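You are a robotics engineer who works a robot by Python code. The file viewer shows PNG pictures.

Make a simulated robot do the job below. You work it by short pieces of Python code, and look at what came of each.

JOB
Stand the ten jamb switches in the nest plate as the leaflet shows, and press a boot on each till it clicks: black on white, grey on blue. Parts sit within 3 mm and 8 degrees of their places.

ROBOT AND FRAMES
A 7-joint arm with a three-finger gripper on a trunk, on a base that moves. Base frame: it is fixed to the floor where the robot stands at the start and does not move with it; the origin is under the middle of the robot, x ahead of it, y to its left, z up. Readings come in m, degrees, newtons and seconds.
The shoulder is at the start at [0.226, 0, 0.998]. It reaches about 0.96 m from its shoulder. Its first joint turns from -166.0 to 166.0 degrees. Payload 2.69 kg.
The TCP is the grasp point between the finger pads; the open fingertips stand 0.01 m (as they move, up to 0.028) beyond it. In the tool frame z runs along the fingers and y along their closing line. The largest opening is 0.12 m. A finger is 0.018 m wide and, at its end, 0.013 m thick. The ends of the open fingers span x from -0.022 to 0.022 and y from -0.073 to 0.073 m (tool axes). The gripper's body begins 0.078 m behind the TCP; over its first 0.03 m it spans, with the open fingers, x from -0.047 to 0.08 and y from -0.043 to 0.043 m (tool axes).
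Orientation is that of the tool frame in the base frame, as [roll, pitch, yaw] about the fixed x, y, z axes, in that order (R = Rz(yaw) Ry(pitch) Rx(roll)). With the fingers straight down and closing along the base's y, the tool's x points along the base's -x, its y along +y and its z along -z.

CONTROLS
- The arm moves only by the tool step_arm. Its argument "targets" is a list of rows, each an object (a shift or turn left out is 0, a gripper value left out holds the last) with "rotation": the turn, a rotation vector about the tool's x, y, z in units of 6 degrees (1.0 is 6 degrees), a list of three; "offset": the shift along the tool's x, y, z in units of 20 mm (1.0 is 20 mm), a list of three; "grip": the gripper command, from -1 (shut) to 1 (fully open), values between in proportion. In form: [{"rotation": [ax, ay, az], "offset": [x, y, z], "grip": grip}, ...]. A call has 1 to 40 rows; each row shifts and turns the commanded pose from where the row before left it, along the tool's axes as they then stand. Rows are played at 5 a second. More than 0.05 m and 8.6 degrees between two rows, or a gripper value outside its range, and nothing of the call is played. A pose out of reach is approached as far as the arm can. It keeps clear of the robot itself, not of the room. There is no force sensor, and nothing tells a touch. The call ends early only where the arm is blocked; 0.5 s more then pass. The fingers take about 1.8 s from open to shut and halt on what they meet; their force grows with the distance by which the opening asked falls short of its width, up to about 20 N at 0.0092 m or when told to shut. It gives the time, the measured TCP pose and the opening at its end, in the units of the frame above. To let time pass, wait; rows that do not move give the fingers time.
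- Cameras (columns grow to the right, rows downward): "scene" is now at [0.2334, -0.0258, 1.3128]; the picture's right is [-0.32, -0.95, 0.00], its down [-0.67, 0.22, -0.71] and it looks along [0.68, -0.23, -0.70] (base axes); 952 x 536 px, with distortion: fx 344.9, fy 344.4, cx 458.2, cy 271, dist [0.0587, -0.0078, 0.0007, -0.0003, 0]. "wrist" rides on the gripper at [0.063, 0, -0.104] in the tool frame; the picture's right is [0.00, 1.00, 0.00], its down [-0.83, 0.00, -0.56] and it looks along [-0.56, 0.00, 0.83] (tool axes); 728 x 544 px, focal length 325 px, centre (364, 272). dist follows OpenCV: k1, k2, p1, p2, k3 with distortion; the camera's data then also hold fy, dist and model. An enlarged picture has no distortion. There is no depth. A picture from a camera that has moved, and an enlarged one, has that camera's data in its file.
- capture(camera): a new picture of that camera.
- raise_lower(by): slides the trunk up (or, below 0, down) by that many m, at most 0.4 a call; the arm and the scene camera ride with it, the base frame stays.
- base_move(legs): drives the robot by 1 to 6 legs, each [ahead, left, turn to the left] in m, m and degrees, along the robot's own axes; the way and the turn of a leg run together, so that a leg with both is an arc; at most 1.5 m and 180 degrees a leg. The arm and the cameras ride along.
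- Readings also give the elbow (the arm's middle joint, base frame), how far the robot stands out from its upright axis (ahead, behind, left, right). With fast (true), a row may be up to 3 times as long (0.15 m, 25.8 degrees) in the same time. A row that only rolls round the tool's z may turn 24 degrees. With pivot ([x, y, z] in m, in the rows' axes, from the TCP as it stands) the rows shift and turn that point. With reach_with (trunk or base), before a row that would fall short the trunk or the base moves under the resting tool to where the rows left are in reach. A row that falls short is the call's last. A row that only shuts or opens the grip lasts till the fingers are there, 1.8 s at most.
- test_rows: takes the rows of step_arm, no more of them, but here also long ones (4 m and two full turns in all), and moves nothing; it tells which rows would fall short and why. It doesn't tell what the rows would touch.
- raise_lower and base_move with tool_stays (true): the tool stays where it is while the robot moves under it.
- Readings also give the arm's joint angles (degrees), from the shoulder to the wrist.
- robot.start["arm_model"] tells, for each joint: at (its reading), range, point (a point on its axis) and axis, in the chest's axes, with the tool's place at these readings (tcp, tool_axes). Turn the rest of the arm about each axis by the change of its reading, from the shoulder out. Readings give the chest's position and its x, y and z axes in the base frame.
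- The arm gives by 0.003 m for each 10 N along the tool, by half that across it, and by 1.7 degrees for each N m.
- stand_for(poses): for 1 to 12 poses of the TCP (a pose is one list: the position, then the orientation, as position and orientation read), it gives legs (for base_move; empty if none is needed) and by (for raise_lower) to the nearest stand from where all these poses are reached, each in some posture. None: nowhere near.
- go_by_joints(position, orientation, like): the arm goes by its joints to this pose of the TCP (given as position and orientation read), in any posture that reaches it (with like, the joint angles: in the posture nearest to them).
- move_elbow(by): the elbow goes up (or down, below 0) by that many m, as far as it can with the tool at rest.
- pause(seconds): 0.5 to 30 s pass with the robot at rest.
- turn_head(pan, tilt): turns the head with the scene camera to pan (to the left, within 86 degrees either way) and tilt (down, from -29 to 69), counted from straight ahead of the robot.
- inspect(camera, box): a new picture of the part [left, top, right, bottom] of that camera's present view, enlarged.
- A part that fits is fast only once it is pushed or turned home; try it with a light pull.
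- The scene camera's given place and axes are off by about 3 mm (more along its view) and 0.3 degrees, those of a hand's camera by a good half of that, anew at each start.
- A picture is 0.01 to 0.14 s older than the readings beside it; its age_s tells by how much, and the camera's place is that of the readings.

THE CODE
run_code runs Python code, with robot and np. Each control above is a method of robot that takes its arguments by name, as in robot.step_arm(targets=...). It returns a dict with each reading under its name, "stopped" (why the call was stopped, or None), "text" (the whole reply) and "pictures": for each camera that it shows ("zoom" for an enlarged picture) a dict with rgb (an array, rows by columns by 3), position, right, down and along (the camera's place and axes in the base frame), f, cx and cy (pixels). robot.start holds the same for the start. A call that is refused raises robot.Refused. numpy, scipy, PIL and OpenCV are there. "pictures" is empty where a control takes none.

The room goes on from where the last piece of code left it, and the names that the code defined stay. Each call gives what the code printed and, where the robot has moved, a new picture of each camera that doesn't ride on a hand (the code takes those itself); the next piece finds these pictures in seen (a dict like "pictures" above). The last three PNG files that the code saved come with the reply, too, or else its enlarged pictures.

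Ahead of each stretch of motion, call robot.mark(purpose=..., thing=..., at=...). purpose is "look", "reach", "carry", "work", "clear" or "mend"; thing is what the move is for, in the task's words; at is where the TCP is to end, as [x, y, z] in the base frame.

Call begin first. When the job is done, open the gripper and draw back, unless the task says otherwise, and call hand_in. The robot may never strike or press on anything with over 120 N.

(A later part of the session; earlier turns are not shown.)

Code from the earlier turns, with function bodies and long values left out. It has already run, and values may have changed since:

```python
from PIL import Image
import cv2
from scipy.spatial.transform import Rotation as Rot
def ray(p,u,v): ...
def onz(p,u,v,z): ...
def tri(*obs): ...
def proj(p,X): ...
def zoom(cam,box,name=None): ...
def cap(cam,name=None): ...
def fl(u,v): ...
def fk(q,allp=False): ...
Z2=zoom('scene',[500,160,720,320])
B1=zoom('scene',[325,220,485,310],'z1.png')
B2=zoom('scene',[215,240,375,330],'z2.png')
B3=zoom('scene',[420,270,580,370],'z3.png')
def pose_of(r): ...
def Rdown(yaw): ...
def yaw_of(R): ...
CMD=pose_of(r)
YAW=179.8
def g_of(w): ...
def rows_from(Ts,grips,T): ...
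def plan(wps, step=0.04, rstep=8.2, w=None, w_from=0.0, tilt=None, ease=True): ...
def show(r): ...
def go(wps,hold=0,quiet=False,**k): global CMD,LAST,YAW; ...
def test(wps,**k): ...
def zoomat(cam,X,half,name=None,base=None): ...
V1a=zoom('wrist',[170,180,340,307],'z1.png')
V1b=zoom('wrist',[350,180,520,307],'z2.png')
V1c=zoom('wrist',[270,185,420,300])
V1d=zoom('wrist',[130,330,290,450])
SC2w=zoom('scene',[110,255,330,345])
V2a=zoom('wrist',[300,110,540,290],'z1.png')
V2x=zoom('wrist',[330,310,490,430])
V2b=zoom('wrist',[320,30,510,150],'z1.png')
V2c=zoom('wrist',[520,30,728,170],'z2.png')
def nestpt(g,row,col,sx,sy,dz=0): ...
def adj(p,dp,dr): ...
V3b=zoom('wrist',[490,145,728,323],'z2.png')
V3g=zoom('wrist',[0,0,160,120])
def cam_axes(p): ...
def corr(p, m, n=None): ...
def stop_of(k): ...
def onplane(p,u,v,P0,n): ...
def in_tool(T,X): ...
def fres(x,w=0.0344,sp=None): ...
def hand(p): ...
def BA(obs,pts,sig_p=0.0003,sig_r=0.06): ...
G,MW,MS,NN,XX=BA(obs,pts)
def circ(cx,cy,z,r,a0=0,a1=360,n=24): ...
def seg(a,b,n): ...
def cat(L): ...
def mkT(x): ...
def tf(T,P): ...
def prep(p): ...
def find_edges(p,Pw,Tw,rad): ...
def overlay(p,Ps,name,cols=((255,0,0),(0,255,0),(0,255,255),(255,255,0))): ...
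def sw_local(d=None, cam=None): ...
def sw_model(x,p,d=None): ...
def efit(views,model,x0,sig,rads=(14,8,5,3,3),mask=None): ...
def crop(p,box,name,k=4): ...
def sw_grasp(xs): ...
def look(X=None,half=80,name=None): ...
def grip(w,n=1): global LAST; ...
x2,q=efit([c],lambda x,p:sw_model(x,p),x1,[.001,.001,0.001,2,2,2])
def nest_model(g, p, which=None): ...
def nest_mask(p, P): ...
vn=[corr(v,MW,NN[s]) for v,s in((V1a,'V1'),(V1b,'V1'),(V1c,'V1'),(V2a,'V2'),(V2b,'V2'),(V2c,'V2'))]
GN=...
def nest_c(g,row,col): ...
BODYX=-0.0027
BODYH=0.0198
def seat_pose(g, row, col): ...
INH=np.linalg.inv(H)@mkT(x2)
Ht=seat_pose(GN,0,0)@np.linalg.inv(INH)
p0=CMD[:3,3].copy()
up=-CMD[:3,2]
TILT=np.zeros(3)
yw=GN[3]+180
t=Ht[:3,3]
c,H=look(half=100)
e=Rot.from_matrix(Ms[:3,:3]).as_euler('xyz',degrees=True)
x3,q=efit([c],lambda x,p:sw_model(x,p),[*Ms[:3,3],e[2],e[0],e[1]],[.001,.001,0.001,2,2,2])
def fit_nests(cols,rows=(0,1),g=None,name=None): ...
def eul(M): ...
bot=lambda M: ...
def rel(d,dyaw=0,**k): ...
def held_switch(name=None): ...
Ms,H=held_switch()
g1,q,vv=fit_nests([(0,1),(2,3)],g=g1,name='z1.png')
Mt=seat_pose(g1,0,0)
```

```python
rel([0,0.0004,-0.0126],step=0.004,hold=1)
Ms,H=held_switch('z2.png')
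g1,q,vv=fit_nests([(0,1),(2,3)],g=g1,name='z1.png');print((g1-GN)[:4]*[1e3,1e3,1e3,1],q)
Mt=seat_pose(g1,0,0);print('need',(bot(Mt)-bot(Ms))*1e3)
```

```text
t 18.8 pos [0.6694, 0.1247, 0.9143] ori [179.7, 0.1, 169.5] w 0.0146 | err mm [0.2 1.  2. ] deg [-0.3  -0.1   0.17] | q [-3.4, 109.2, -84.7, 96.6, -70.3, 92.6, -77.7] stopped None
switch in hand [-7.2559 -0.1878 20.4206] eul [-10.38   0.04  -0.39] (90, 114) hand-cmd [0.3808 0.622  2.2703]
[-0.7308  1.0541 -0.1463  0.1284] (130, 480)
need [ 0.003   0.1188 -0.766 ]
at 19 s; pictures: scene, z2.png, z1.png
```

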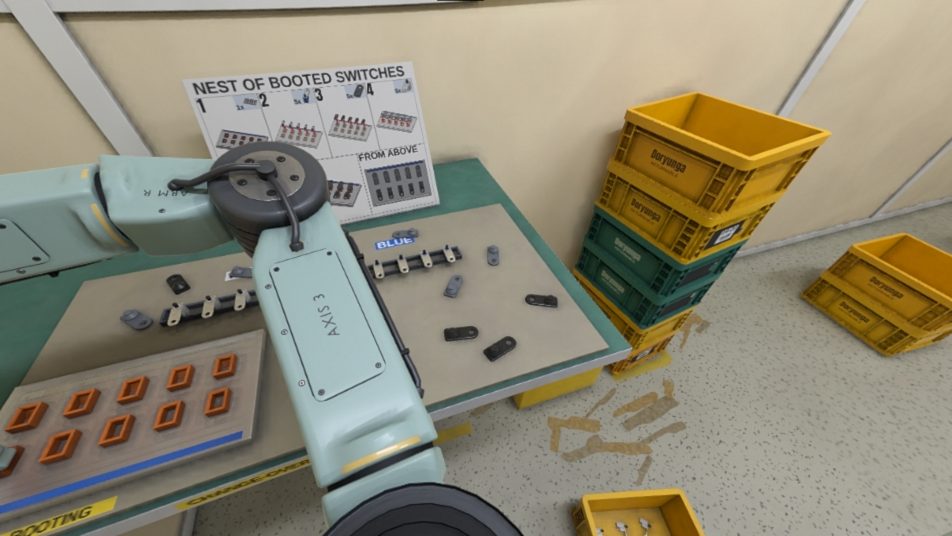

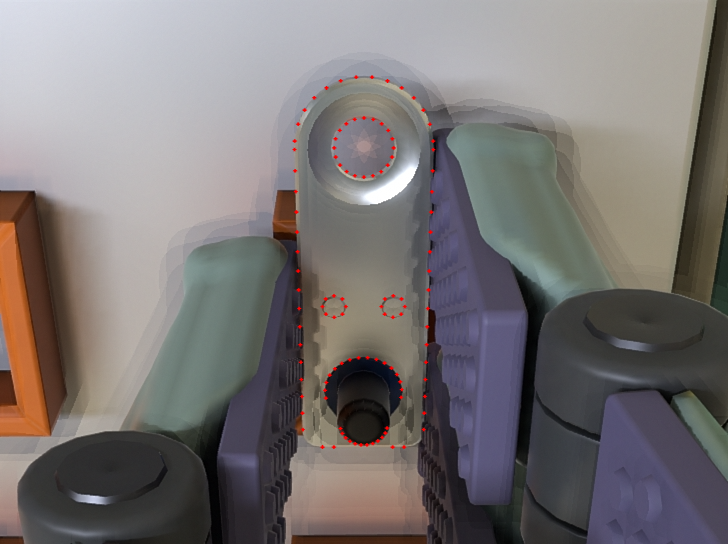

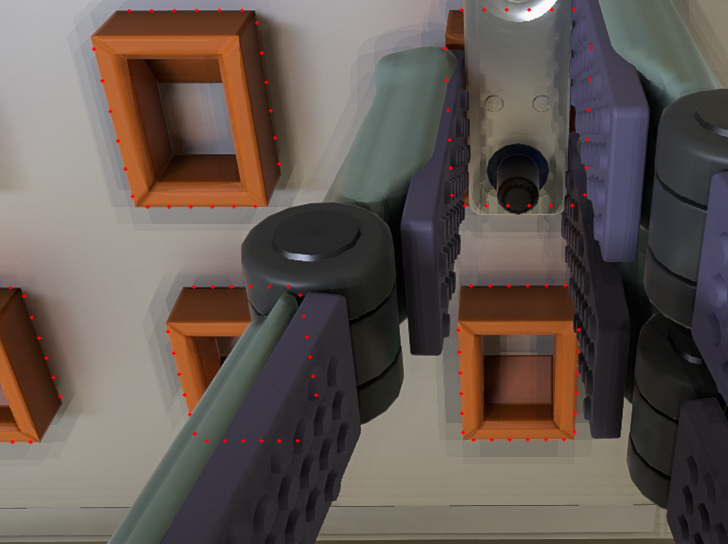

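```python
def free_switch(x0,name=None,sig=(.0015,.0015,0.001,2,1,2),half=100):
    c,H=look(X=tf(mkT(x0),np.array([[-0.012,0,0]]))[0],half=half)
    x,q=efit([c],lambda x,p:sw_model(x,p),x0,sig)
    if name: overlay(c,[sw_model(x,c)[0]],name)
    return x,q,H
def xof(M): e=eul(M);return np.r_[M[:3,3],e[2],e[0],e[1]]
robot.mark(purpose='clear',thing='blue jamb switch in its nest',at=[float(v) for v in CMD[:3,3]+[0,0,0.03]])
grip(0.032)
rel([0,0,0.03],step=0.015)
g1,q,vv=fit_nests([(0,1),(2,3)],g=g1)
x,q,H=free_switch(xof(seat_pose(g1,0,0)),'z1.png');print('seated vs ideal',(x-xof(seat_pose(g1,0,0)))*[1e3,1e3,1e3,1,1,1],q)
RB={i:np.r_[XX['B0p'][:2]+(XX['B4p'][:2]-XX['B0p'][:2])*i/4+[0.0005,0],0.8805,-9.6,0,-3.3] for i in range(5)}
RW={i:np.r_[XX['W0p'][:2]+(XX['W4p'][:2]-XX['W0p'][:2])*i/4+[0.0005,0],0.8805,-9.6,0,-3.3] for i in range(5)}
print(RB,RW)
```

```text
t 19.6 pos [0.6718, 0.1244, 0.9126] ori [179.8, 0.1, 169.5] w 0.0319 | err mm [2.6 0.7 0.3] deg [-0.2  -0.1   0.17] | q [-3.4, 109.1, -84.9, 96.6, -70.4, 92.5, -77.7] stopped None
t 20.5 pos [0.6694, 0.1242, 0.9435] ori [179.8, 0.1, 169.5] w 0.0319 | err mm [0.2 0.5 1.2] deg [-0.2  -0.1   0.17] | q [-3.7, 111.2, -82.7, 94.5, -68.3, 95.0, -78.5] stopped None
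seated vs ideal [-0.0687 -0.0993  1.2179 -0.0529 -0.0231  0.3702] (99, 114)
{0: array([ 0.7988, -0.2975,  0.8805, -9.6   ,  0.    , -3.3   ]), 1: array([ 0.7912, -0.3417,  0.8805, -9.6   ,  0.    , -3.3   ]), 2: array([ 0.7836, -0.3859,  0.8805, -9.6   ,  0.    , -3.3   ]), 3: array([ 0.776 , -0.4301,  0.8805, -9.6   ,  0.    , -3.3   ]), 4: array([ 0.7684, -0.4743,  0.8805, -9.6   ,  0.    , -3.3   ])} {0: array([ 0.8442, -0.0318,  0.8805, -9.6   ,  0.    , -3.3   ]), 1: array([ 0.8366, -0.0761,  0.8805, -9.6   ,  0.    , -3.3   ]), 2: array([ 0.829 , -0.1204,  0.8805, -9.6   ,  0.    , -3.3   ]), 3: array([ 0.8214, -0.1648,  0.8805, -9.6   ,  0.    , -3.3   ]), 4: array([ 0.8138, -0.2091,  0.8805, -9.6   ,  0.    , -3.3   ])}
at 20 s; pictures: scene, z1.png
```

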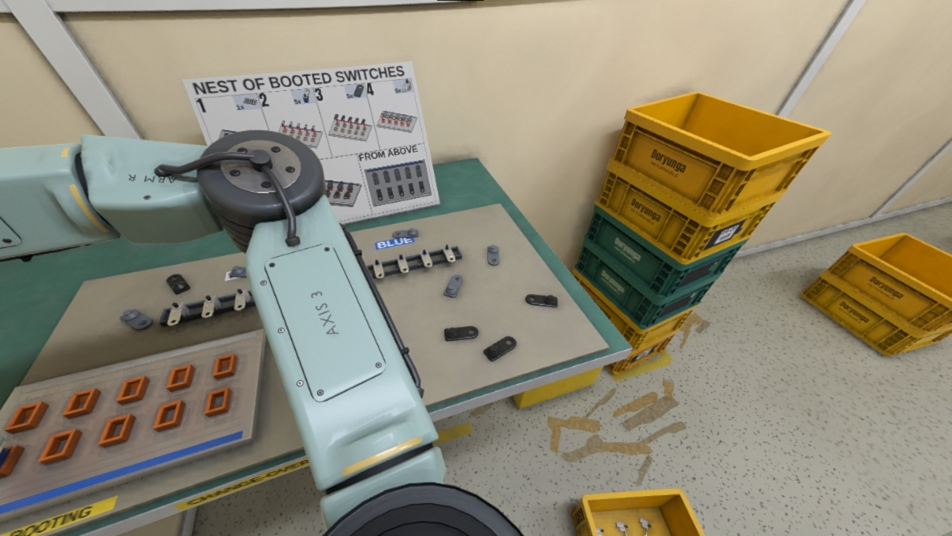

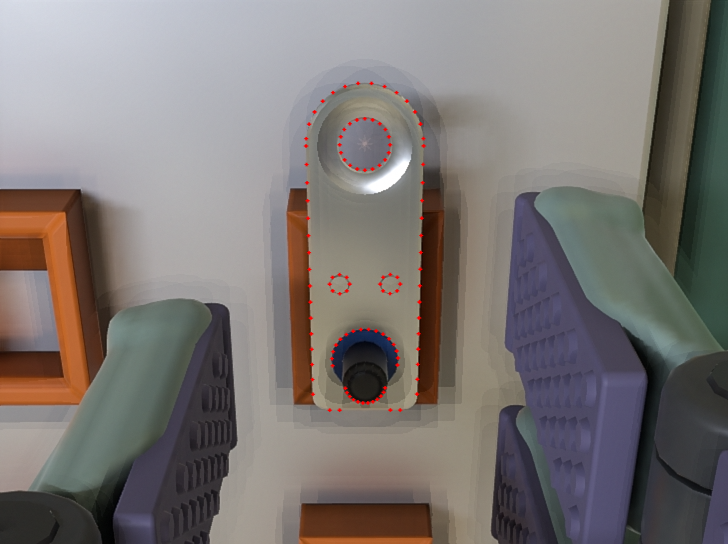

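```python
BODYH=0.0205
def fl3(v): return [round(float(a),4) for a in v]
def pick_switch(xs,thing,via=()):
    global TILT,INH
    gp=sw_grasp(xs);yw=180+xs[3];TILT=np.array([0,-3.3,0])
    robot.mark(purpose='reach',thing=thing,at=fl3(gp))
    wps=list(via)+[(gp[0]-0.012,gp[1]+0.012,0.945,yw),(gp[0]-0.001,gp[1],gp[2]+0.022,yw),(*gp,yw)]
    go(wps,step=[0.045]*(len(wps)-2)+[0.02,0.012],hold=1,w=0.032)
    x,q,H=free_switch(xs);d=in_tool(H,x[:3])*1e3;print('before closing',d,x[3:].round(2),q)
    if q[0]<70 or abs(d[1])>3 or abs(d[0]+7)>3 or abs(d[2]-20.5)>2: raise RuntimeError('check')
    r=grip(0.0)
    x,q,H=free_switch(x,sig=(.001,.001,.0005,2,1,1));INH=np.linalg.inv(H)@mkT(x);print('held',INH[:3,3]*1e3,eul(INH).round(2),q)
    if not 0.0135<r['width']<0.0155: raise RuntimeError('width')
def cols_for(col): return {0:[(0,1),(2,3)],1:[(0,1),(2,3)],2:[(0,1),(3,4)],3:[(1,2),(3,4)],4:[(1,2),(3,4)]}[col]
def carry_switch(row,col,thing,yw,via=(),off=(0,0,0)):
    global TILT
    t=(seat_pose(GN,row,col)@np.linalg.inv(INH))[:3,3]+np.array(off)
    robot.mark(purpose='carry',thing=thing,at=fl3(t))
    p0=CMD[:3,3].copy();up=-CMD[:3,2]
    go([(*(p0+up*0.016),YAW)],step=0.008,quiet=True)
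    TILT=np.zeros(3)
    wps=[(p0[0]-0.012,p0[1]+0.003,0.95,YAW)]+list(via)+[(t[0],t[1]-0.012,0.956,yw),(t[0],t[1],0.945,yw),(t[0],t[1],t[2]+0.014,yw)]
    go(wps,step=[0.025]+[0.045]*(len(wps)-3)+[0.02,0.012],hold=1)
def sw_need(row,col,name=None):
    global g1
    Ms,H=held_switch()
    g1,q,vv=fit_nests(cols_for(col),name=name);Mt=seat_pose(g1,row,col);d=bot(Mt)-bot(Ms);dy=(eul(Mt)[2]-eul(Ms)[2]+180)%360-180
    print('grid shift',(g1-GN)[:4]*[1e3,1e3,1e3,1],q,'need',d*1e3,'yaw',round(dy,2))
    if q[0]<60: raise RuntimeError('poor nest fit')
    return d,dy
pick_switch(RB[1],'second blue jamb switch')
carry_switch(0,1,'blue jamb switch to its nest',GN[3]+180,off=(-0.001,0,0))
d,dy=sw_need(0,1,'z1.png')
```

```text
t 23.9 pos [0.7822, -0.34, 0.9017] ori [179.9, 3.2, 170.3] w 0.0319 | err mm [-1.   0.3  1.1] deg [-0.09  0.1   0.1 ] | q [57.0, 100.7, -77.8, 105.2, -78.8, 96.6, -129.8] stopped None
before closing [-6.9575  0.3509 20.9226] [-9.61  0.   -2.91] (107, 114)
t 24.9 pos [0.7823, -0.34, 0.9016] ori [179.9, 3.2, 170.3] w 0.0148 | err mm [-0.9  0.3  1. ] deg [-0.09  0.1   0.1 ] | q [57.0, 100.7, -77.8, 105.2, -78.8, 96.6, -129.8] stopped None
held [-6.9306 -0.1675 20.9641] [179.93  -0.14 179.81] (101, 114)
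t 28.9 pos [0.6606, 0.0724, 0.9279] ori [-180.0, 0.1, 169.5] w 0.0148 | err mm [-0.1  0.2 -1.3] deg [ 0.   -0.1   0.17] | q [4.9, 108.5, -79.3, 104.5, -69.6, 95.2, -76.8] stopped None
switch in hand [-6.942  -0.1685 20.9745] eul [-10.31   0.1   -0.12] (96, 114) hand-cmd [ 0.155   0.6942 -0.19  ]
grid shift [-1.2253  0.9807 -0.3102 -0.0485] (94, 480) need [ -0.4064   0.2256 -14.108 ] yaw -0.08
at 29 s; pictures: scene, z1.png
```

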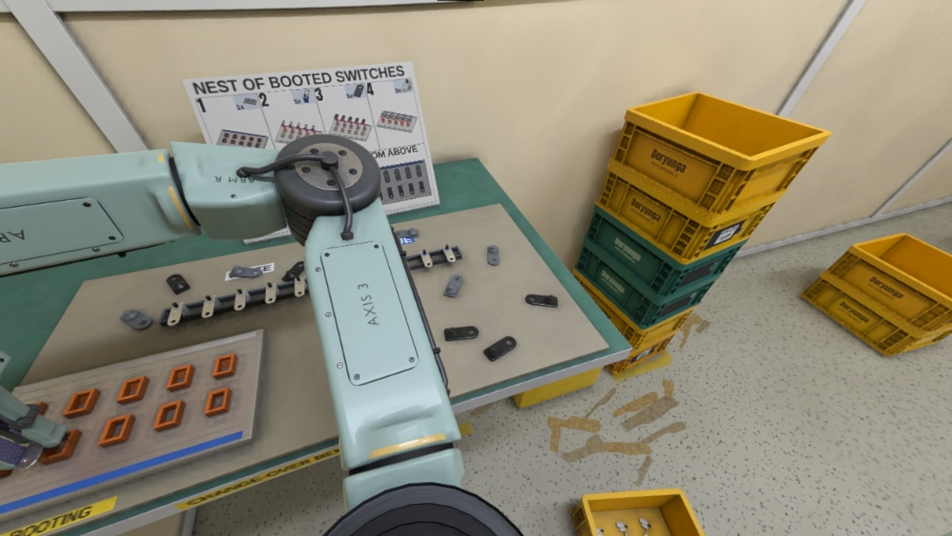

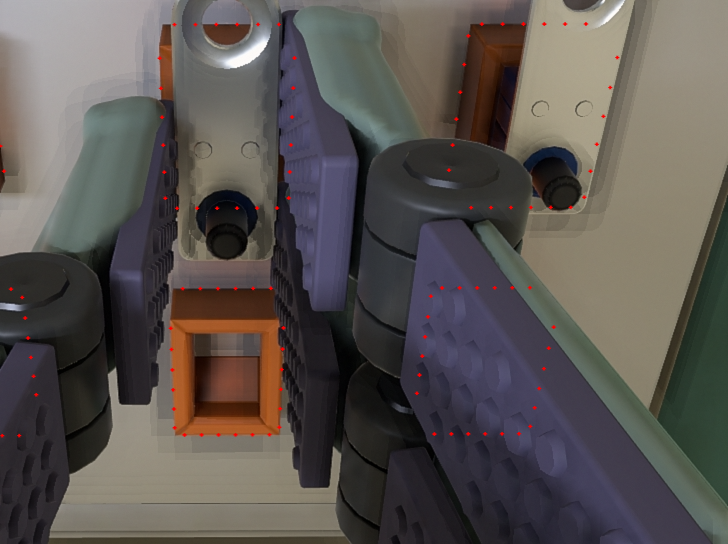

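```python
def seat_switch(row,col,d,dy,thing):
    p=CMD[:3,3].copy()
    if np.hypot(*d[:2])>0.004 or abs(dy)>2: raise RuntimeError('large correction')
    go([(p[0]+d[0],p[1]+d[1],p[2]-0.002,YAW+dy),(p[0]+d[0],p[1]+d[1],p[2]+d[2]-0.0004,YAW+dy)],step=[0.003,0.004],hold=1)
    d,dy=sw_need(row,col)
    if abs(d[2])>0.0013 or np.hypot(*d[:2])>0.0015: raise RuntimeError('not seated')
    robot.mark(purpose='clear',thing=thing,at=fl3(CMD[:3,3]+[0,0,0.03]))
    grip(0.032)
    rel([0,0,0.03],step=0.015,quiet=True)
def check_switch(row,col,name=None):
    g1,q,vv=fit_nests(cols_for(col));x0=xof(seat_pose(g1,row,col))
    x,q,H=free_switch(x0,name);print('seated vs ideal',(x-x0)*[1e3,1e3,1e3,1,1,1],q)
    if abs(x[2]-x0[2])>0.002 or q[0]<70: raise RuntimeError('seat check')
seat_switch(0,1,d,dy,'blue jamb switch in its nest');check_switch(0,1,'z1.png')
pick_switch(RB[2],'third blue jamb switch')
carry_switch(0,2,'blue jamb switch to its nest',GN[3]+180,off=(-0.0012,0,0))
d,dy=sw_need(0,2,'z2.png')
```

```text
t 30.1 pos [0.6604, 0.0731, 0.9153] ori [-180.0, 0.2, 169.5] w 0.0148 | err mm [0.2 0.7 0.6] deg [ 0.   -0.2   0.09] | q [4.9, 107.6, -80.5, 105.6, -70.7, 94.0, -76.3] stopped None
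switch in hand [-7.0333 -0.1709 21.0797] eul [-10.31   0.03  -0.15] (94, 114) hand-cmd [1.1637 0.1461 1.0451]
grid shift [0.1536 0.6605 0.164  0.0009] (89, 480) need [ 0.1913  0.2864 -0.2688] yaw -0.02
t 30.9 pos [0.6611, 0.0727, 0.9144] ori [-180.0, 0.2, 169.5] w 0.032 | err mm [ 0.9  0.3 -0.3] deg [ 0.   -0.2   0.09] | q [5.0, 107.6, -80.6, 105.7, -70.8, 94.0, -76.2] stopped None
seated vs ideal [-0.3016 -0.2865  0.7189 -0.0179 -0.1072  0.1359] (56, 114)
Traceback (most recent call last):
  File "code34", line 15, in <module>
    seat_switch(0,1,d,dy,'blue jamb switch in its nest');check_switch(0,1,'z1.png')
                                                         ~~~~~~~~~~~~^^^^^^^^^^^^^^
  File "code34", line 14, in check_switch
    if abs(x[2]-x0[2])>0.002 or q[0]<70: raise RuntimeError('seat check')
                                         ^^^^^^^^^^^^^^^^^^^^^^^^^^^^^^^^
RuntimeError: seat check
at 32 s; pictures: scene, z1.png
```

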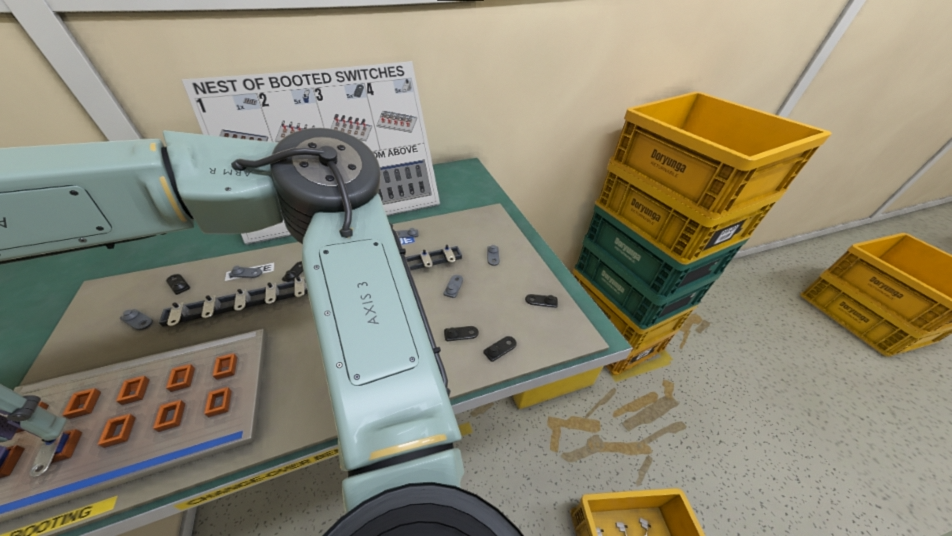

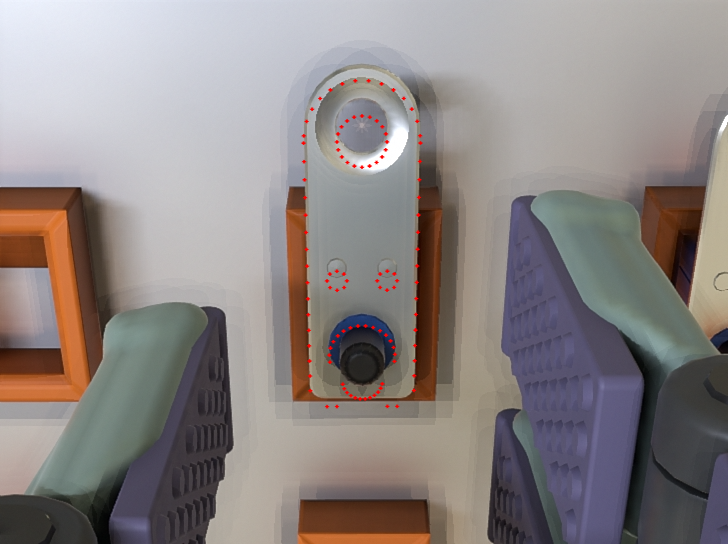

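```python
def best_fit(views,model,x0,sig,starts,**k):
    R=[efit(views,model,np.array(x0)+s,sig,**k) for s in starts];return max(R,key=lambda r:r[1][0])
x0=xof(seat_pose(g1,0,1));c,H=look(X=tf(mkT(x0),np.array([[-0.012,0,0]]))[0],half=100)
g1,q,vv=fit_nests(cols_for(1));x0=xof(seat_pose(g1,0,1))
x,q=best_fit([c],lambda x,p:sw_model(x,p),x0,(.0015,.0015,0.001,2,1,3),[np.array([dx,0,0,0,0,dp]) for dx,dp in((-0.002,-3),(-0.002,-6),(-0.001,-3))])
print((x-x0)*[1e3,1e3,1e3,1,1,1],q);overlay(c,[sw_model(x,c)[0]],'z1.png')
x00=xof(seat_pose(g1,0,0));c0,H=look(X=tf(mkT(x00),np.array([[-0.012,0,0]]))[0],half=100)
xa,q=efit([c0],lambda x,p:sw_model(x,p),x00,(.0015,.0015,0.001,2,1,3));print((xa-x00)*[1e3,1e3,1e3,1,1,1],q);overlay(c0,[sw_model(xa,c0)[0]],'z2.png')
zoom('scene',[0,410,150,495],'z3.png');
```

```text
[-1.7481 -0.0134  0.592  -0.0321  0.002  -3.9795] (92, 114)
[-0.0999 -0.4169  0.4469  0.2649  0.0465  0.7657] (82, 114)
at 32 s; pictures: z1.png, z2.png, z3.png
```

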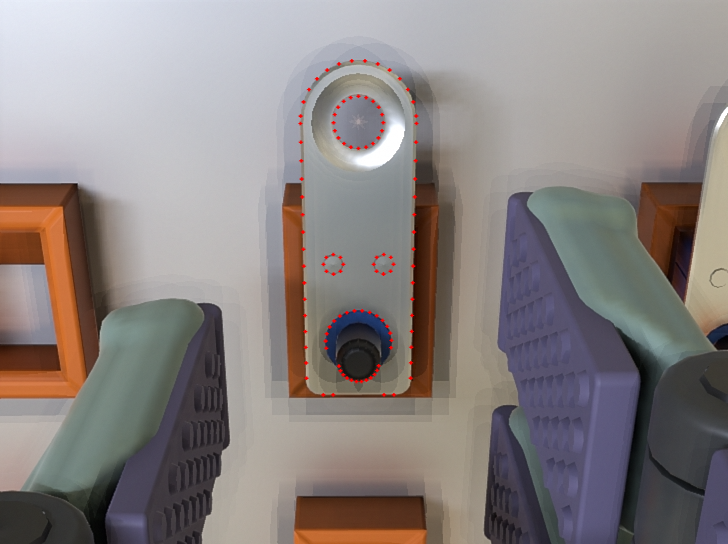

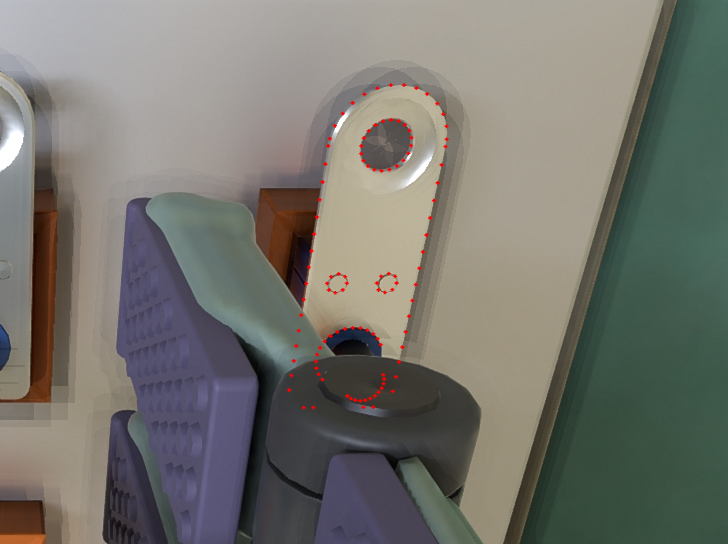

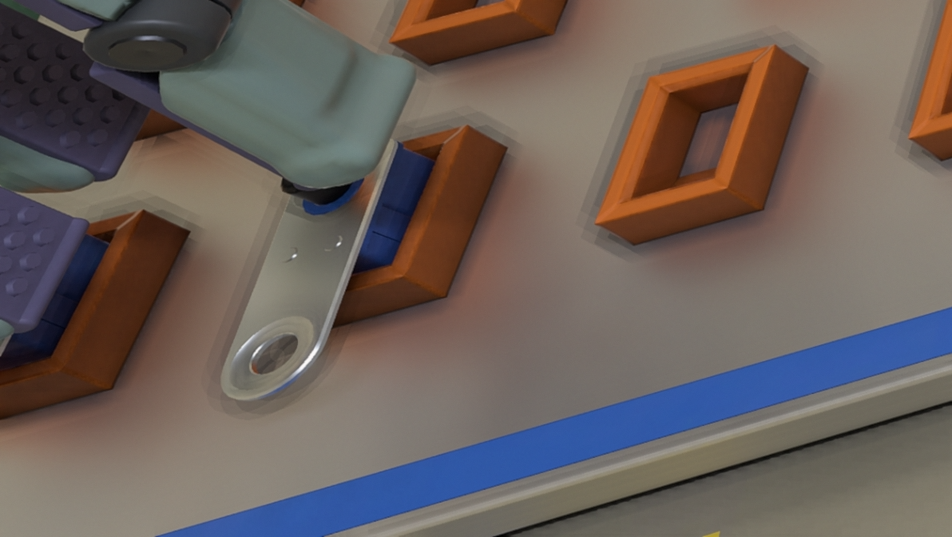

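```python
def seat_switch(row,col,d,dy,thing,over=0.0015):
    p=CMD[:3,3].copy()
    if np.hypot(*d[:2])>0.004 or abs(dy)>2: raise RuntimeError('large correction')
    go([(p[0]+d[0],p[1]+d[1],p[2]-0.002,YAW+dy),(p[0]+d[0],p[1]+d[1],p[2]+d[2]-over,YAW+dy)],step=[0.003,0.004],hold=1)
    d,dy=sw_need(row,col)
    if abs(d[2])>0.0013 or np.hypot(*d[:2])>0.0015: raise RuntimeError('not seated')
    robot.mark(purpose='clear',thing=thing,at=fl3(CMD[:3,3]+[0,0,0.03]))
    grip(0.032)
    rel([0,0,0.03],step=0.015,quiet=True)
SEAT={}
def check_switch(row,col,name=None):
    g1,q,vv=fit_nests(cols_for(col));M0=seat_pose(g1,row,col);x0=xof(M0)
    c,H=look(X=tf(M0,np.array([[-0.012,0,0]]))[0],half=100)
    st=[np.r_[M0[:3,0]*dx,0,0,dp] for dx,dp in((0,0),(-0.0016,-4))]
    x,q=best_fit([c],lambda x,p:sw_model(x,p),x0,(.0015,.0015,0.001,2,1,2),st)
    if name: overlay(c,[sw_model(x,c)[0]],name)
    E=np.linalg.inv(M0)@mkT(x);SEAT[row,col]=E;print('seated vs ideal',E[:3,3]*1e3,eul(E).round(2),q)
    if abs(x[2]-x0[2])>0.002 or q[0]<65: raise RuntimeError('seat check')
pick_switch(RB[2],'third blue jamb switch')
carry_switch(0,2,'blue jamb switch to its nest',GN[3]+180,off=(-0.0012,0,0))
d,dy=sw_need(0,2,'z2.png')
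seat_switch(0,2,d,dy,'blue jamb switch in its nest');check_switch(0,2,'z1.png')
```

```text
t 35.5 pos [0.7752, -0.3849, 0.9005] ori [180.0, 3.5, 170.3] w 0.032 | err mm [-0.4 -0.4 -0.1] deg [ 0.01 -0.2   0.1 ] | q [61.7, 99.3, -77.2, 104.7, -80.2, 97.3, -135.2] stopped None
before closing [-6.7444 -0.0645 20.4085] [-9.63 -0.06 -3.27] (107, 114)
t 36.2 pos [0.7752, -0.3849, 0.9005] ori [180.0, 3.5, 170.3] w 0.0146 | err mm [-0.4 -0.4 -0.1] deg [ 0.01 -0.2   0.1 ] | q [61.7, 99.3, -77.2, 104.7, -80.2, 97.3, -135.2] stopped None
held [-6.8401 -0.2137 20.4571] [ 179.65   -0.34 -179.8 ] (105, 114)
t 40.3 pos [0.6507, 0.0213, 0.9284] ori [-179.9, 0.2, 169.4] w 0.0146 | err mm [-0.4  0.3 -0.3] deg [ 0.1  -0.2   0.27] | q [13.8, 109.0, -77.0, 112.5, -67.7, 94.3, -77.4] stopped None
switch in hand [-6.9209 -0.2175 20.5203] eul [-10.65  -0.42   0.04] (98, 114) hand-cmd [ 1.2063 -1.3764 -0.9181]
grid shift [ 0.527  -0.998  -0.4657 -0.0664] (88, 480) need [  0.5826   0.666  -13.4618] yaw 0.25
t 41.5 pos [0.6518, 0.0223, 0.9139] ori [179.9, 0.3, 170.0] w 0.0146 | err mm [0.1 0.6 0.2] deg [-0.1  -0.3  -0.08] | q [13.6, 108.0, -78.4, 113.3, -69.1, 93.2, -77.5] stopped None
switch in hand [-6.9223 -0.2143 20.5189] eul [-10.15  -0.28   0.05] (88, 114) hand-cmd [0.8117 0.804  0.4103]
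grid shift [ 0.1684  0.9361 -0.769  -0.0252] (78, 480) need [-0.0372 -0.3409 -0.1513] yaw -0.21
t 42.3 pos [0.6521, 0.0232, 0.913] ori [179.9, 0.3, 170.0] w 0.032 | err mm [ 0.4  1.5 -0.7] deg [-0.1  -0.3  -0.08] | q [13.6, 107.9, -78.5, 113.4, -69.3, 93.0, -77.4] stopped None
seated vs ideal [-0.1412  0.5054  0.5962] [-0.07  0.51  0.13] (103, 114)
at 43 s; pictures: scene, z2.png, z1.png
```

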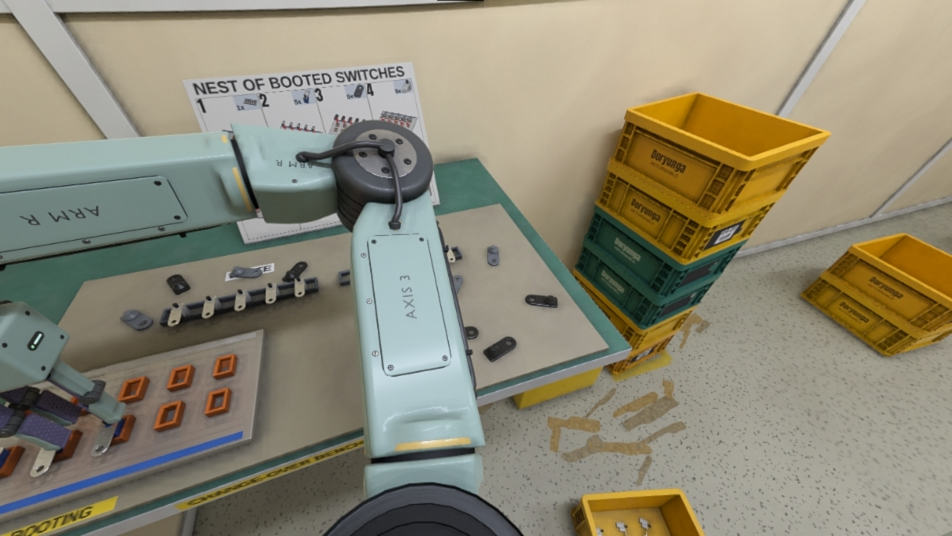

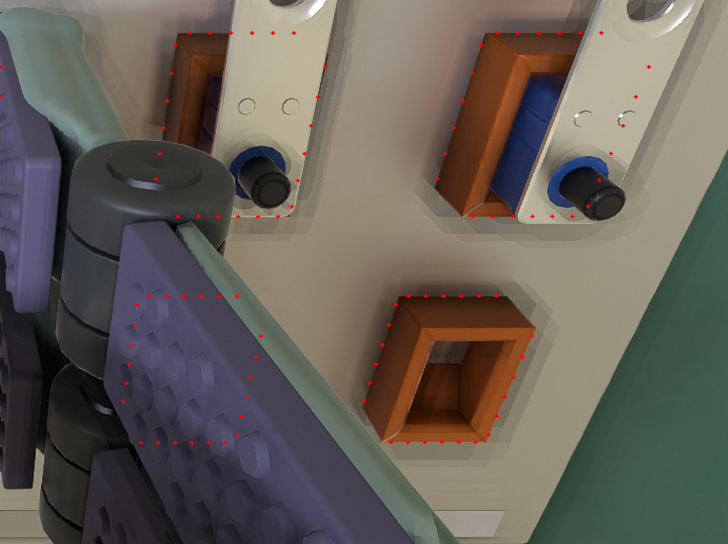

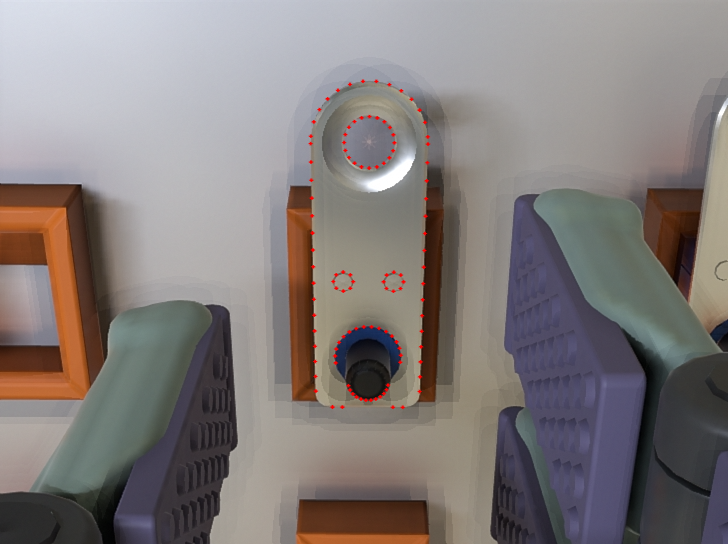

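```python
for i,nm in ((3,'fourth'),(4,'fifth')):
    pick_switch(RB[i],nm+' blue jamb switch')
    carry_switch(0,i,'blue jamb switch to its nest',GN[3]+180,off=(-0.001,0,0))
    d,dy=sw_need(0,i)
    seat_switch(0,i,d,dy,'blue jamb switch in its nest');check_switch(0,i,'z%d.png'%i)
cap('wrist','w.png');
```

```text
t 46.6 pos [0.7681, -0.4288, 0.8996] ori [179.6, 3.6, 170.3] w 0.032 | err mm [ 0.1 -0.1 -1. ] deg [-0.39 -0.3   0.1 ] | q [66.6, 101.8, -79.2, 102.7, -78.0, 94.7, -141.9] stopped None
before closing [-6.9568  0.4229 20.1862] [-9.5  -0.02 -2.96] (107, 114)
t 47.6 pos [0.7681, -0.4287, 0.8996] ori [179.6, 3.6, 170.4] w 0.0151 | err mm [ 0.1  0.  -1. ] deg [-0.4 -0.3 -0. ] | q [66.6, 101.8, -79.2, 102.7, -78.0, 94.7, -141.9] stopped None
held [-7.1034 -0.2485 20.2602] [-179.92   -0.27 -179.66] (100, 114)
t 51.6 pos [0.6419, -0.0284, 0.9258] ori [180.0, 0.5, 169.6] w 0.0151 | err mm [ 0.1  1.5 -2.7] deg [ 0.   -0.5   0.07] | q [23.1, 109.3, -74.5, 119.6, -66.2, 93.2, -79.5] stopped None
switch in hand [-7.1765 -0.223  20.3156] eul [-10.52   0.32  -0.13] (93, 114) hand-cmd [ 2.0229  0.2368 -0.6184]
grid shift [1.499  0.0077 0.7861 0.006 ] (84, 480) need [  0.2985  -0.368  -12.5506] yaw 0.19
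t 52.9 pos [0.6416, -0.0306, 0.9157] ori [179.8, 0.4, 169.8] w 0.0151 | err mm [-0.5 -0.3  1.3] deg [-0.2  -0.4   0.06] | q [23.3, 108.4, -75.8, 120.5, -67.5, 92.2, -79.3] stopped None
switch in hand [-7.2149 -0.2255 20.3594] eul [-10.4    0.35  -0.18] (90, 114) hand-cmd [ 0.3608 -0.1074  1.4965]
grid shift [-0.1255  0.2803  1.2742  0.0344] (72, 480) need [-0.0148  0.5923 -0.0883] yaw 0.11
t 53.7 pos [0.6423, -0.0295, 0.9127] ori [179.8, 0.4, 169.8] w 0.0319 | err mm [ 0.2  0.8 -1.7] deg [-0.2  -0.4   0.06] | q [23.3, 108.3, -75.9, 120.6, -67.6, 92.1, -79.3] stopped None
seated vs ideal [-0.1188 -0.4674  0.6792] [-0.04  0.67 -0.04] (105, 114)
t 58.0 pos [0.7601, -0.4731, 0.8993] ori [179.9, 3.7, 170.6] w 0.0319 | err mm [-0.3 -0.2 -1.3] deg [-0.11 -0.4  -0.2 ] | q [70.1, 101.0, -79.2, 100.2, -78.9, 95.4, -148.3] stopped None
before closing [-7.7264 -0.16   19.6486] [-9.56 -0.02 -3.1 ] (109, 114)
t 59.0 pos [0.7601, -0.4732, 0.8992] ori [179.9, 3.7, 170.6] w 0.0148 | err mm [-0.3 -0.3 -1.4] deg [-0.11 -0.4  -0.2 ] | q [70.1, 101.0, -79.2, 100.2, -78.9, 95.4, -148.3] stopped None
held [-7.8313 -0.2055 19.7354] [ 179.8    -0.17 -179.86] (101, 114)
t 63.1 pos [0.6309, -0.0804, 0.9271] ori [-179.9, 0.1, 169.9] w 0.0148 | err mm [-0.9  0.6 -0.9] deg [ 0.1  -0.1  -0.23] | q [32.9, 109.4, -71.7, 125.1, -63.9, 93.0, -83.3] stopped None
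switch in hand [-7.9194 -0.2015 19.8239] eul [-10.21  -0.13   0.13] (95, 114) hand-cmd [ 0.2788  0.6998 -1.7687]
grid shift [-0.095   1.2167 -0.3998 -0.042 ] (92, 480) need [  0.5442   0.6036 -12.5363] yaw -0.16
t 64.3 pos [0.6316, -0.0808, 0.9137] ori [180.0, 0.1, 169.4] w 0.0148 | err mm [-0.7 -0.4 -0.2] deg [ 0.  -0.1  0.1] | q [32.8, 108.7, -73.3, 126.0, -65.4, 91.8, -82.4] stopped None
switch in hand [-7.948  -0.2036 19.8364] eul [-10.83  -0.2    0.06] (91, 114) hand-cmd [ 0.9568 -0.3491  0.364 ]
grid shift [ 0.6285  0.474   0.1464 -0.0213] (65, 480) need [ 0.0243  0.3992 -0.0832] yaw 0.48
t 65.1 pos [0.6321, -0.0787, 0.9122] ori [180.0, 0.1, 169.4] w 0.0321 | err mm [-0.2  1.7 -1.7] deg [ 0.  -0.1  0.1] | q [32.8, 108.7, -73.4, 126.1, -65.5, 91.7, -82.4] stopped None
seated vs ideal [-0.102  -0.3865  0.5232] [ 0.01  0.59 -0.51] (107, 114)
at 66 s; pictures: scene, z3.png, z4.png, w.png
```

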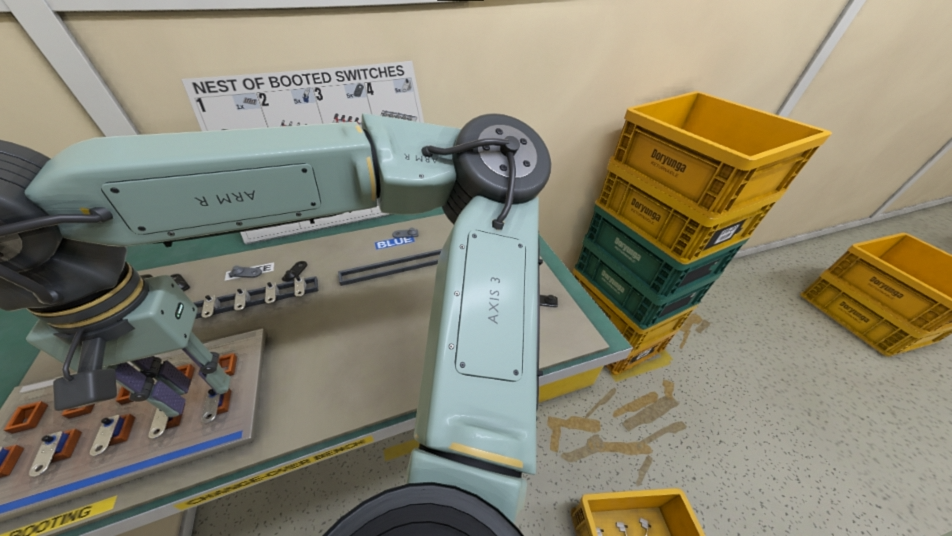

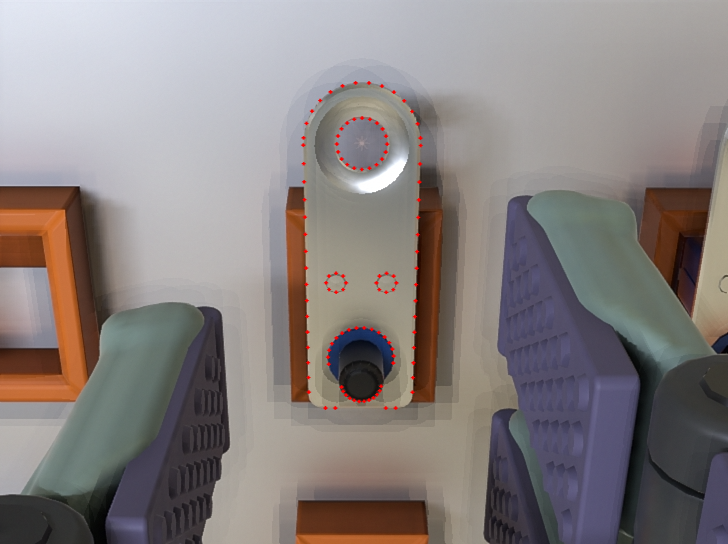

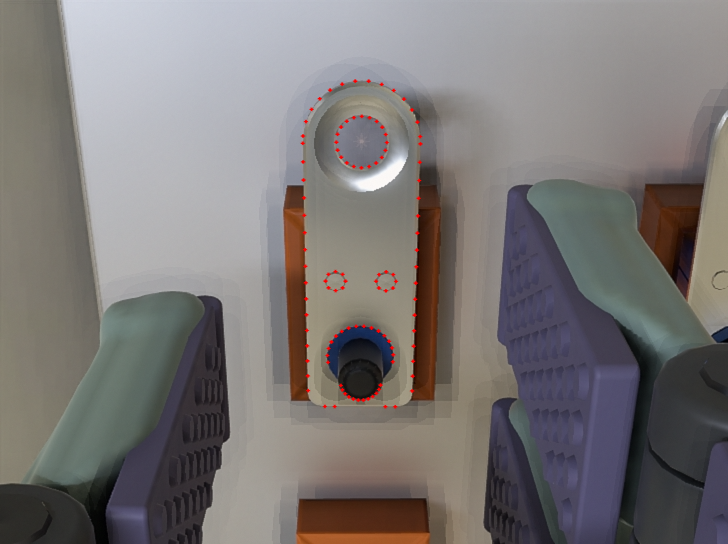

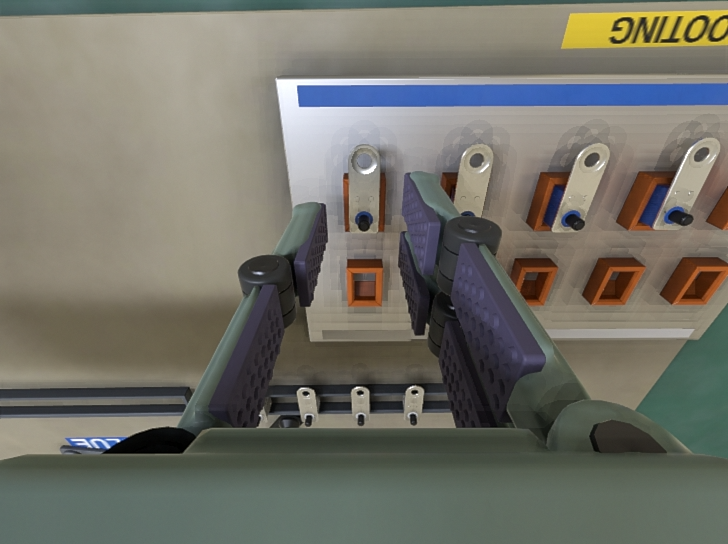

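```python
ZM=0.8602
BD=np.array([9.7,10.5,28.8,3.5,0.6,4.7,12.5,5.0,3.9,3.3,1.0])  # hw,end,hole x,top z,bottom z,dome r,dome z,cbore r,cbore z,hole r,hole z
def boot_local(d=None,cam=None,parts=None):
    hw,e,hx,zt,zb,dr,dz,cr,cz,hr,hz=(BD if d is None else d);cam=cam*1e3
    P,T=cat([seg((-hx,hw,0),(e-4,hw,0),16),seg((-hx,-hw,0),(e-4,-hw,0),16),circ(-hx,0,0,hw,97,263,20),seg((e,-6,0),(e,6,0),8)])
    out=P[:,:2]-np.c_[np.clip(P[:,0],-hx,e-hw),np.zeros(len(P))];out[:32,0]=0;out[-8:,1]=0;out/=np.linalg.norm(out,axis=1)[:,None]
    v=cam-P;v/=np.linalg.norm(v,axis=1)[:,None];f=(out*v[:,:2]).sum(1);P[:,2]=np.where(f>0,zb,zt)
    L=[(P,T),circ(0,0,dz,dr,0,360,20),circ(-hx,0,cz,cr,0,360,20)]
    P,T=cat(L);return P*1e-3,T
def boot_model(x,p,d=None):
    M=mkT(x);P,T=boot_local(d,in_tool(M,np.array(p['position'])));return tf(M,P),T@M[:3,:3].T
def boot_init(p,dome,hole):
    a=onz(p,*dome,ZM+0.0125);b=onz(p,*hole,ZM+0.0035);return np.r_[a[:2],ZM,np.degrees(np.arctan2(*(a-b)[1::-1])),0,0]
cS=lambda p:corr(p,MS,NN['S1']);cS0=lambda p:corr(p,MS,NN['S0']);cV=lambda p,s:corr(p,MW,NN[s])
BOOT={'gw':boot_init(cS(B2),(130,165),(237,192)),'km':boot_init(cS(B2),(431,192),(499,148)),'kl':boot_init(cS(SC2w),(277,187),(264,165)),'gl':boot_init(cS(SC2w),(70,317),(137,366)),
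 'g1':boot_init(cS(B1),(512,55),(429,82)),'g3':boot_init(cS(B3),(214,92),(245,46)),'g2':boot_init(cS0(Z2),(506,163),(509,201)),
 'k1':boot_init(cS(B3),(749,146),(649,153)),'k2':boot_init(cS(B3),(220,324),(323,329)),'k3':boot_init(cS(B3),(444,421),(524,386))}
vg=[cV(V1d,'V1'),cV(V2x,'V2'),cV(V3b,'V3'),cS(B2)]
x,q=efit(vg,lambda x,p:boot_model(x[:6],p,x[6:]),np.r_[BOOT['gw'],BD],[.001,.001,0,2,0,0]+[0.5]*11,rads=(7,5,3,3));print(x,q)
v3=[cV(V3g,'V3'),cS(B3),cS(B1)]
x2,q=efit(v3,lambda x,p:boot_model(x[:6],p,x[6:]),np.r_[BOOT['g3'],x[6:]],[.001,.001,0,2,0,0]+[0.5]*11,rads=(9,5,3,3));print(x2,q)
overlay(vg[1],[boot_model(x[:6],vg[1],x[6:])[0]],'z1.png');overlay(vg[3],[boot_model(x[:6],vg[3],x[6:])[0]],'z2.png');overlay(v3[0],[boot_model(x2[:6],v3[0],x2[6:])[0]],'z3.png')
for k in BOOT: print(k,BOOT[k])
```

```text
[ 0.9094 -0.1151  0.8602 57.8794  0.      0.     11.0439 12.3374 30.3002  3.6444  3.231   5.4514 12.8374  4.5811  4.7966  3.3     1.    ] (324, 400)
[  0.6805  -0.4384   0.8602 133.4396   0.       0.      11.1286  12.6709  30.3032   3.7015   3.6553   5.4342  12.9235   4.7382   4.1545   3.3      1.    ] (250, 300)
gw [ 0.9101 -0.1151  0.8602 56.487   0.      0.    ]
km [  0.8531  -0.1959   0.8602 135.4979   0.       0.    ]
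kl [   0.9153   -0.0257    0.8602 -161.5928    0.        0.    ]
gl [ 0.8765  0.0377  0.8602 33.6083  0.      0.    ]
g1 [   0.8675   -0.4414    0.8602 -110.8779    0.        0.    ]
g3 [  0.6805  -0.4382   0.8602 133.3626   0.       0.    ]
g2 [  0.74    -0.5636   0.8602 -28.0634   0.       0.    ]
k1 [   0.5794   -0.577     0.8602 -127.638     0.        0.    ]
k2 [ 0.5977 -0.3975  0.8602 70.645   0.      0.    ]
k3 [ 0.5391 -0.4374  0.8602 97.0008  0.      0.    ]
at 66 s; pictures: z1.png, z2.png, z3.png
```

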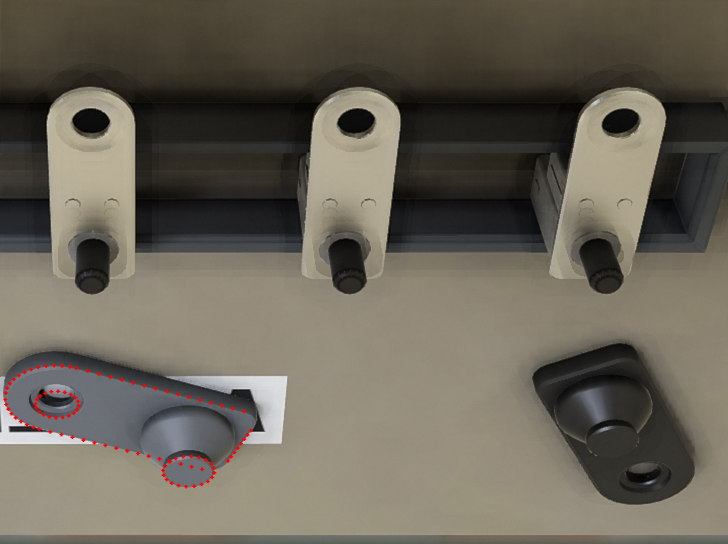

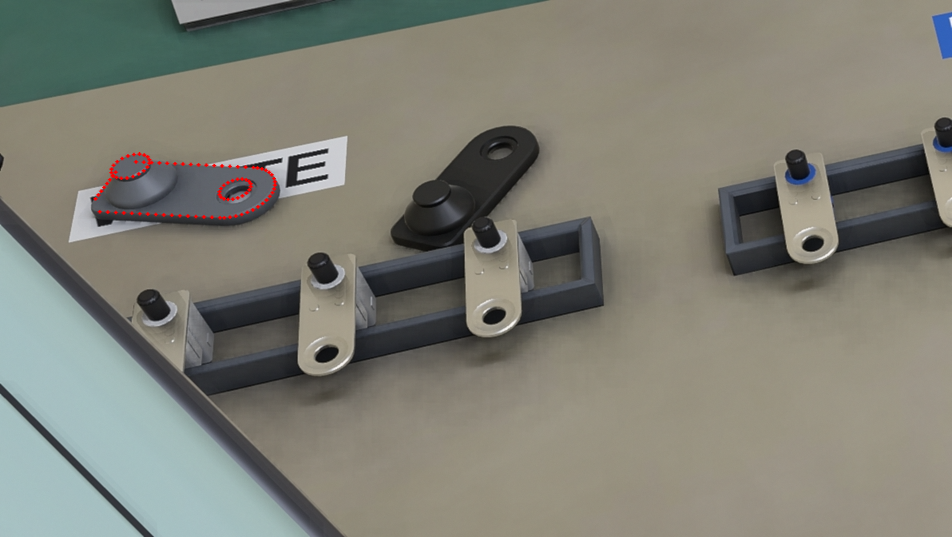

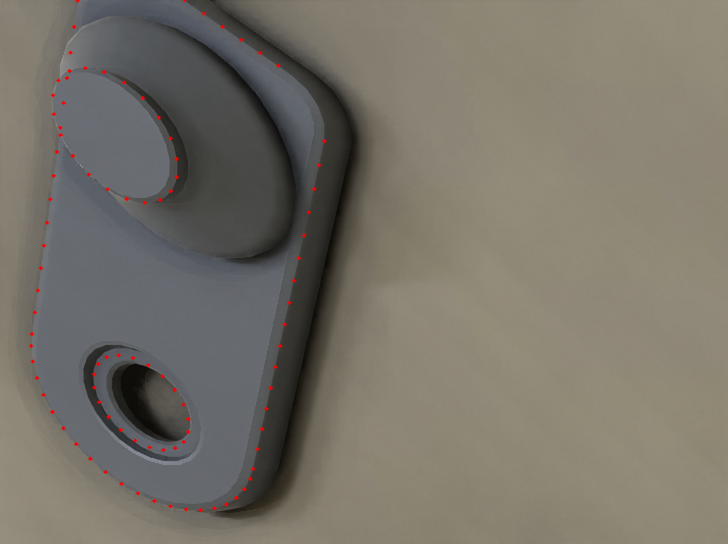

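```python
BD=np.array([11.1,12.5,30.3,3.65,5.2,12.9,5.7,4.4,29.5])  # hw,end,round-end x,rim z,dome r,dome z,cbore r,cbore z,hole x
def boot_local(d=None,cam=None):
    hw,e,ex,zt,dr,dz,cr,cz,hx=(BD if d is None else d)
    P,T=cat([seg((-ex,hw,zt),(e-4,hw,zt),14),seg((-ex,-hw,zt),(e-4,-hw,zt),14),circ(-ex,0,zt,hw,97,263,20),seg((e,-7,zt),(e,7,zt),8),circ(0,0,dz,dr,0,360,24),circ(-hx,0,cz,cr,0,360,24)])
    return P*1e-3,T
x,q=efit(vg,lambda x,p:boot_model(x[:6],p,x[6:]),np.r_[x[:6],BD],[.001,.001,0,2,0,0]+[0.4]*9,rads=(4,3,3));print(x,q)
x2,q=efit(v3,lambda x,p:boot_model(x[:6],p,x[6:]),np.r_[x2[:6],x[6:]],[.001,.001,0,2,0,0]+[0.4]*9,rads=(5,3,3));print(x2,q)
overlay(vg[1],[boot_model(x[:6],vg[1],x[6:])[0]],'z1.png');overlay(v3[0],[boot_model(x2[:6],v3[0],x2[6:])[0]],'z2.png')
BD=(x[6:]+x2[6:])/2;BOOT['gw']=x[:6];BOOT['g3']=x2[:6]
# plan view
im=np.full((900,1400,3),235,np.uint8)
def px(P): P=np.atleast_2d(P);return np.c_[(0.2-P[:,1])*1600,(1.02-P[:,0])*1600].astype(np.int32)
def rect(M,x0,x1,y0,y1): return tf(M,np.array([[x0,y0,0],[x1,y0,0],[x1,y1,0],[x0,y1,0]]))
for k,b in BOOT.items():
    M=mkT(b);cv2.polylines(im,[px(rect(M,-0.0414,0.0125,-0.0111,0.0111))],True,(0,0,0),2);cv2.circle(im,tuple(px(b[:3])[0]),8,(0,0,0),-1);cv2.putText(im,k,tuple(px(b[:3])[0]+[30,-20]),0,0.7,(200,0,0),2)
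    for a in (rect(M,-0.030,0.014,0.017,0.031),rect(M,-0.017,0.001,-0.031,-0.017)): cv2.polylines(im,[px(a)],True,(0,150,0),1)
for R_ in (RB,RW):
    M=mkT([*R_[2][:4],0,0]);cv2.polylines(im,[px(rect(M,-0.016,0.0145,-0.112,0.112))],True,(0,0,200),2)
for i in range(5): cv2.polylines(im,[px(rect(mkT(RW[i]),-0.036,0.008,-0.0074,0.0074))],True,(120,120,120),2)
for r_ in (0,1):
    for i in range(5): cv2.polylines(im,[px(rect(seat_pose(GN,r_,i),-0.0414,0.0125,-0.0111,0.0111))],True,(230,120,0),2)
Image.fromarray(im).save('z3.png')
```

```text
[ 0.9092 -0.1152  0.8602 57.9591  0.      0.     11.1761 12.6826 30.3738  3.5731  5.4431 12.978   5.6524  4.0495 30.1983] (350, 416)
[  0.6805  -0.4384   0.8602 133.4643   0.       0.      11.1369  12.6816  30.3286   3.694    5.4547  12.9586   5.8433   4.0195  30.384 ] (271, 312)
at 66 s; pictures: z1.png, z2.png, z3.png
```

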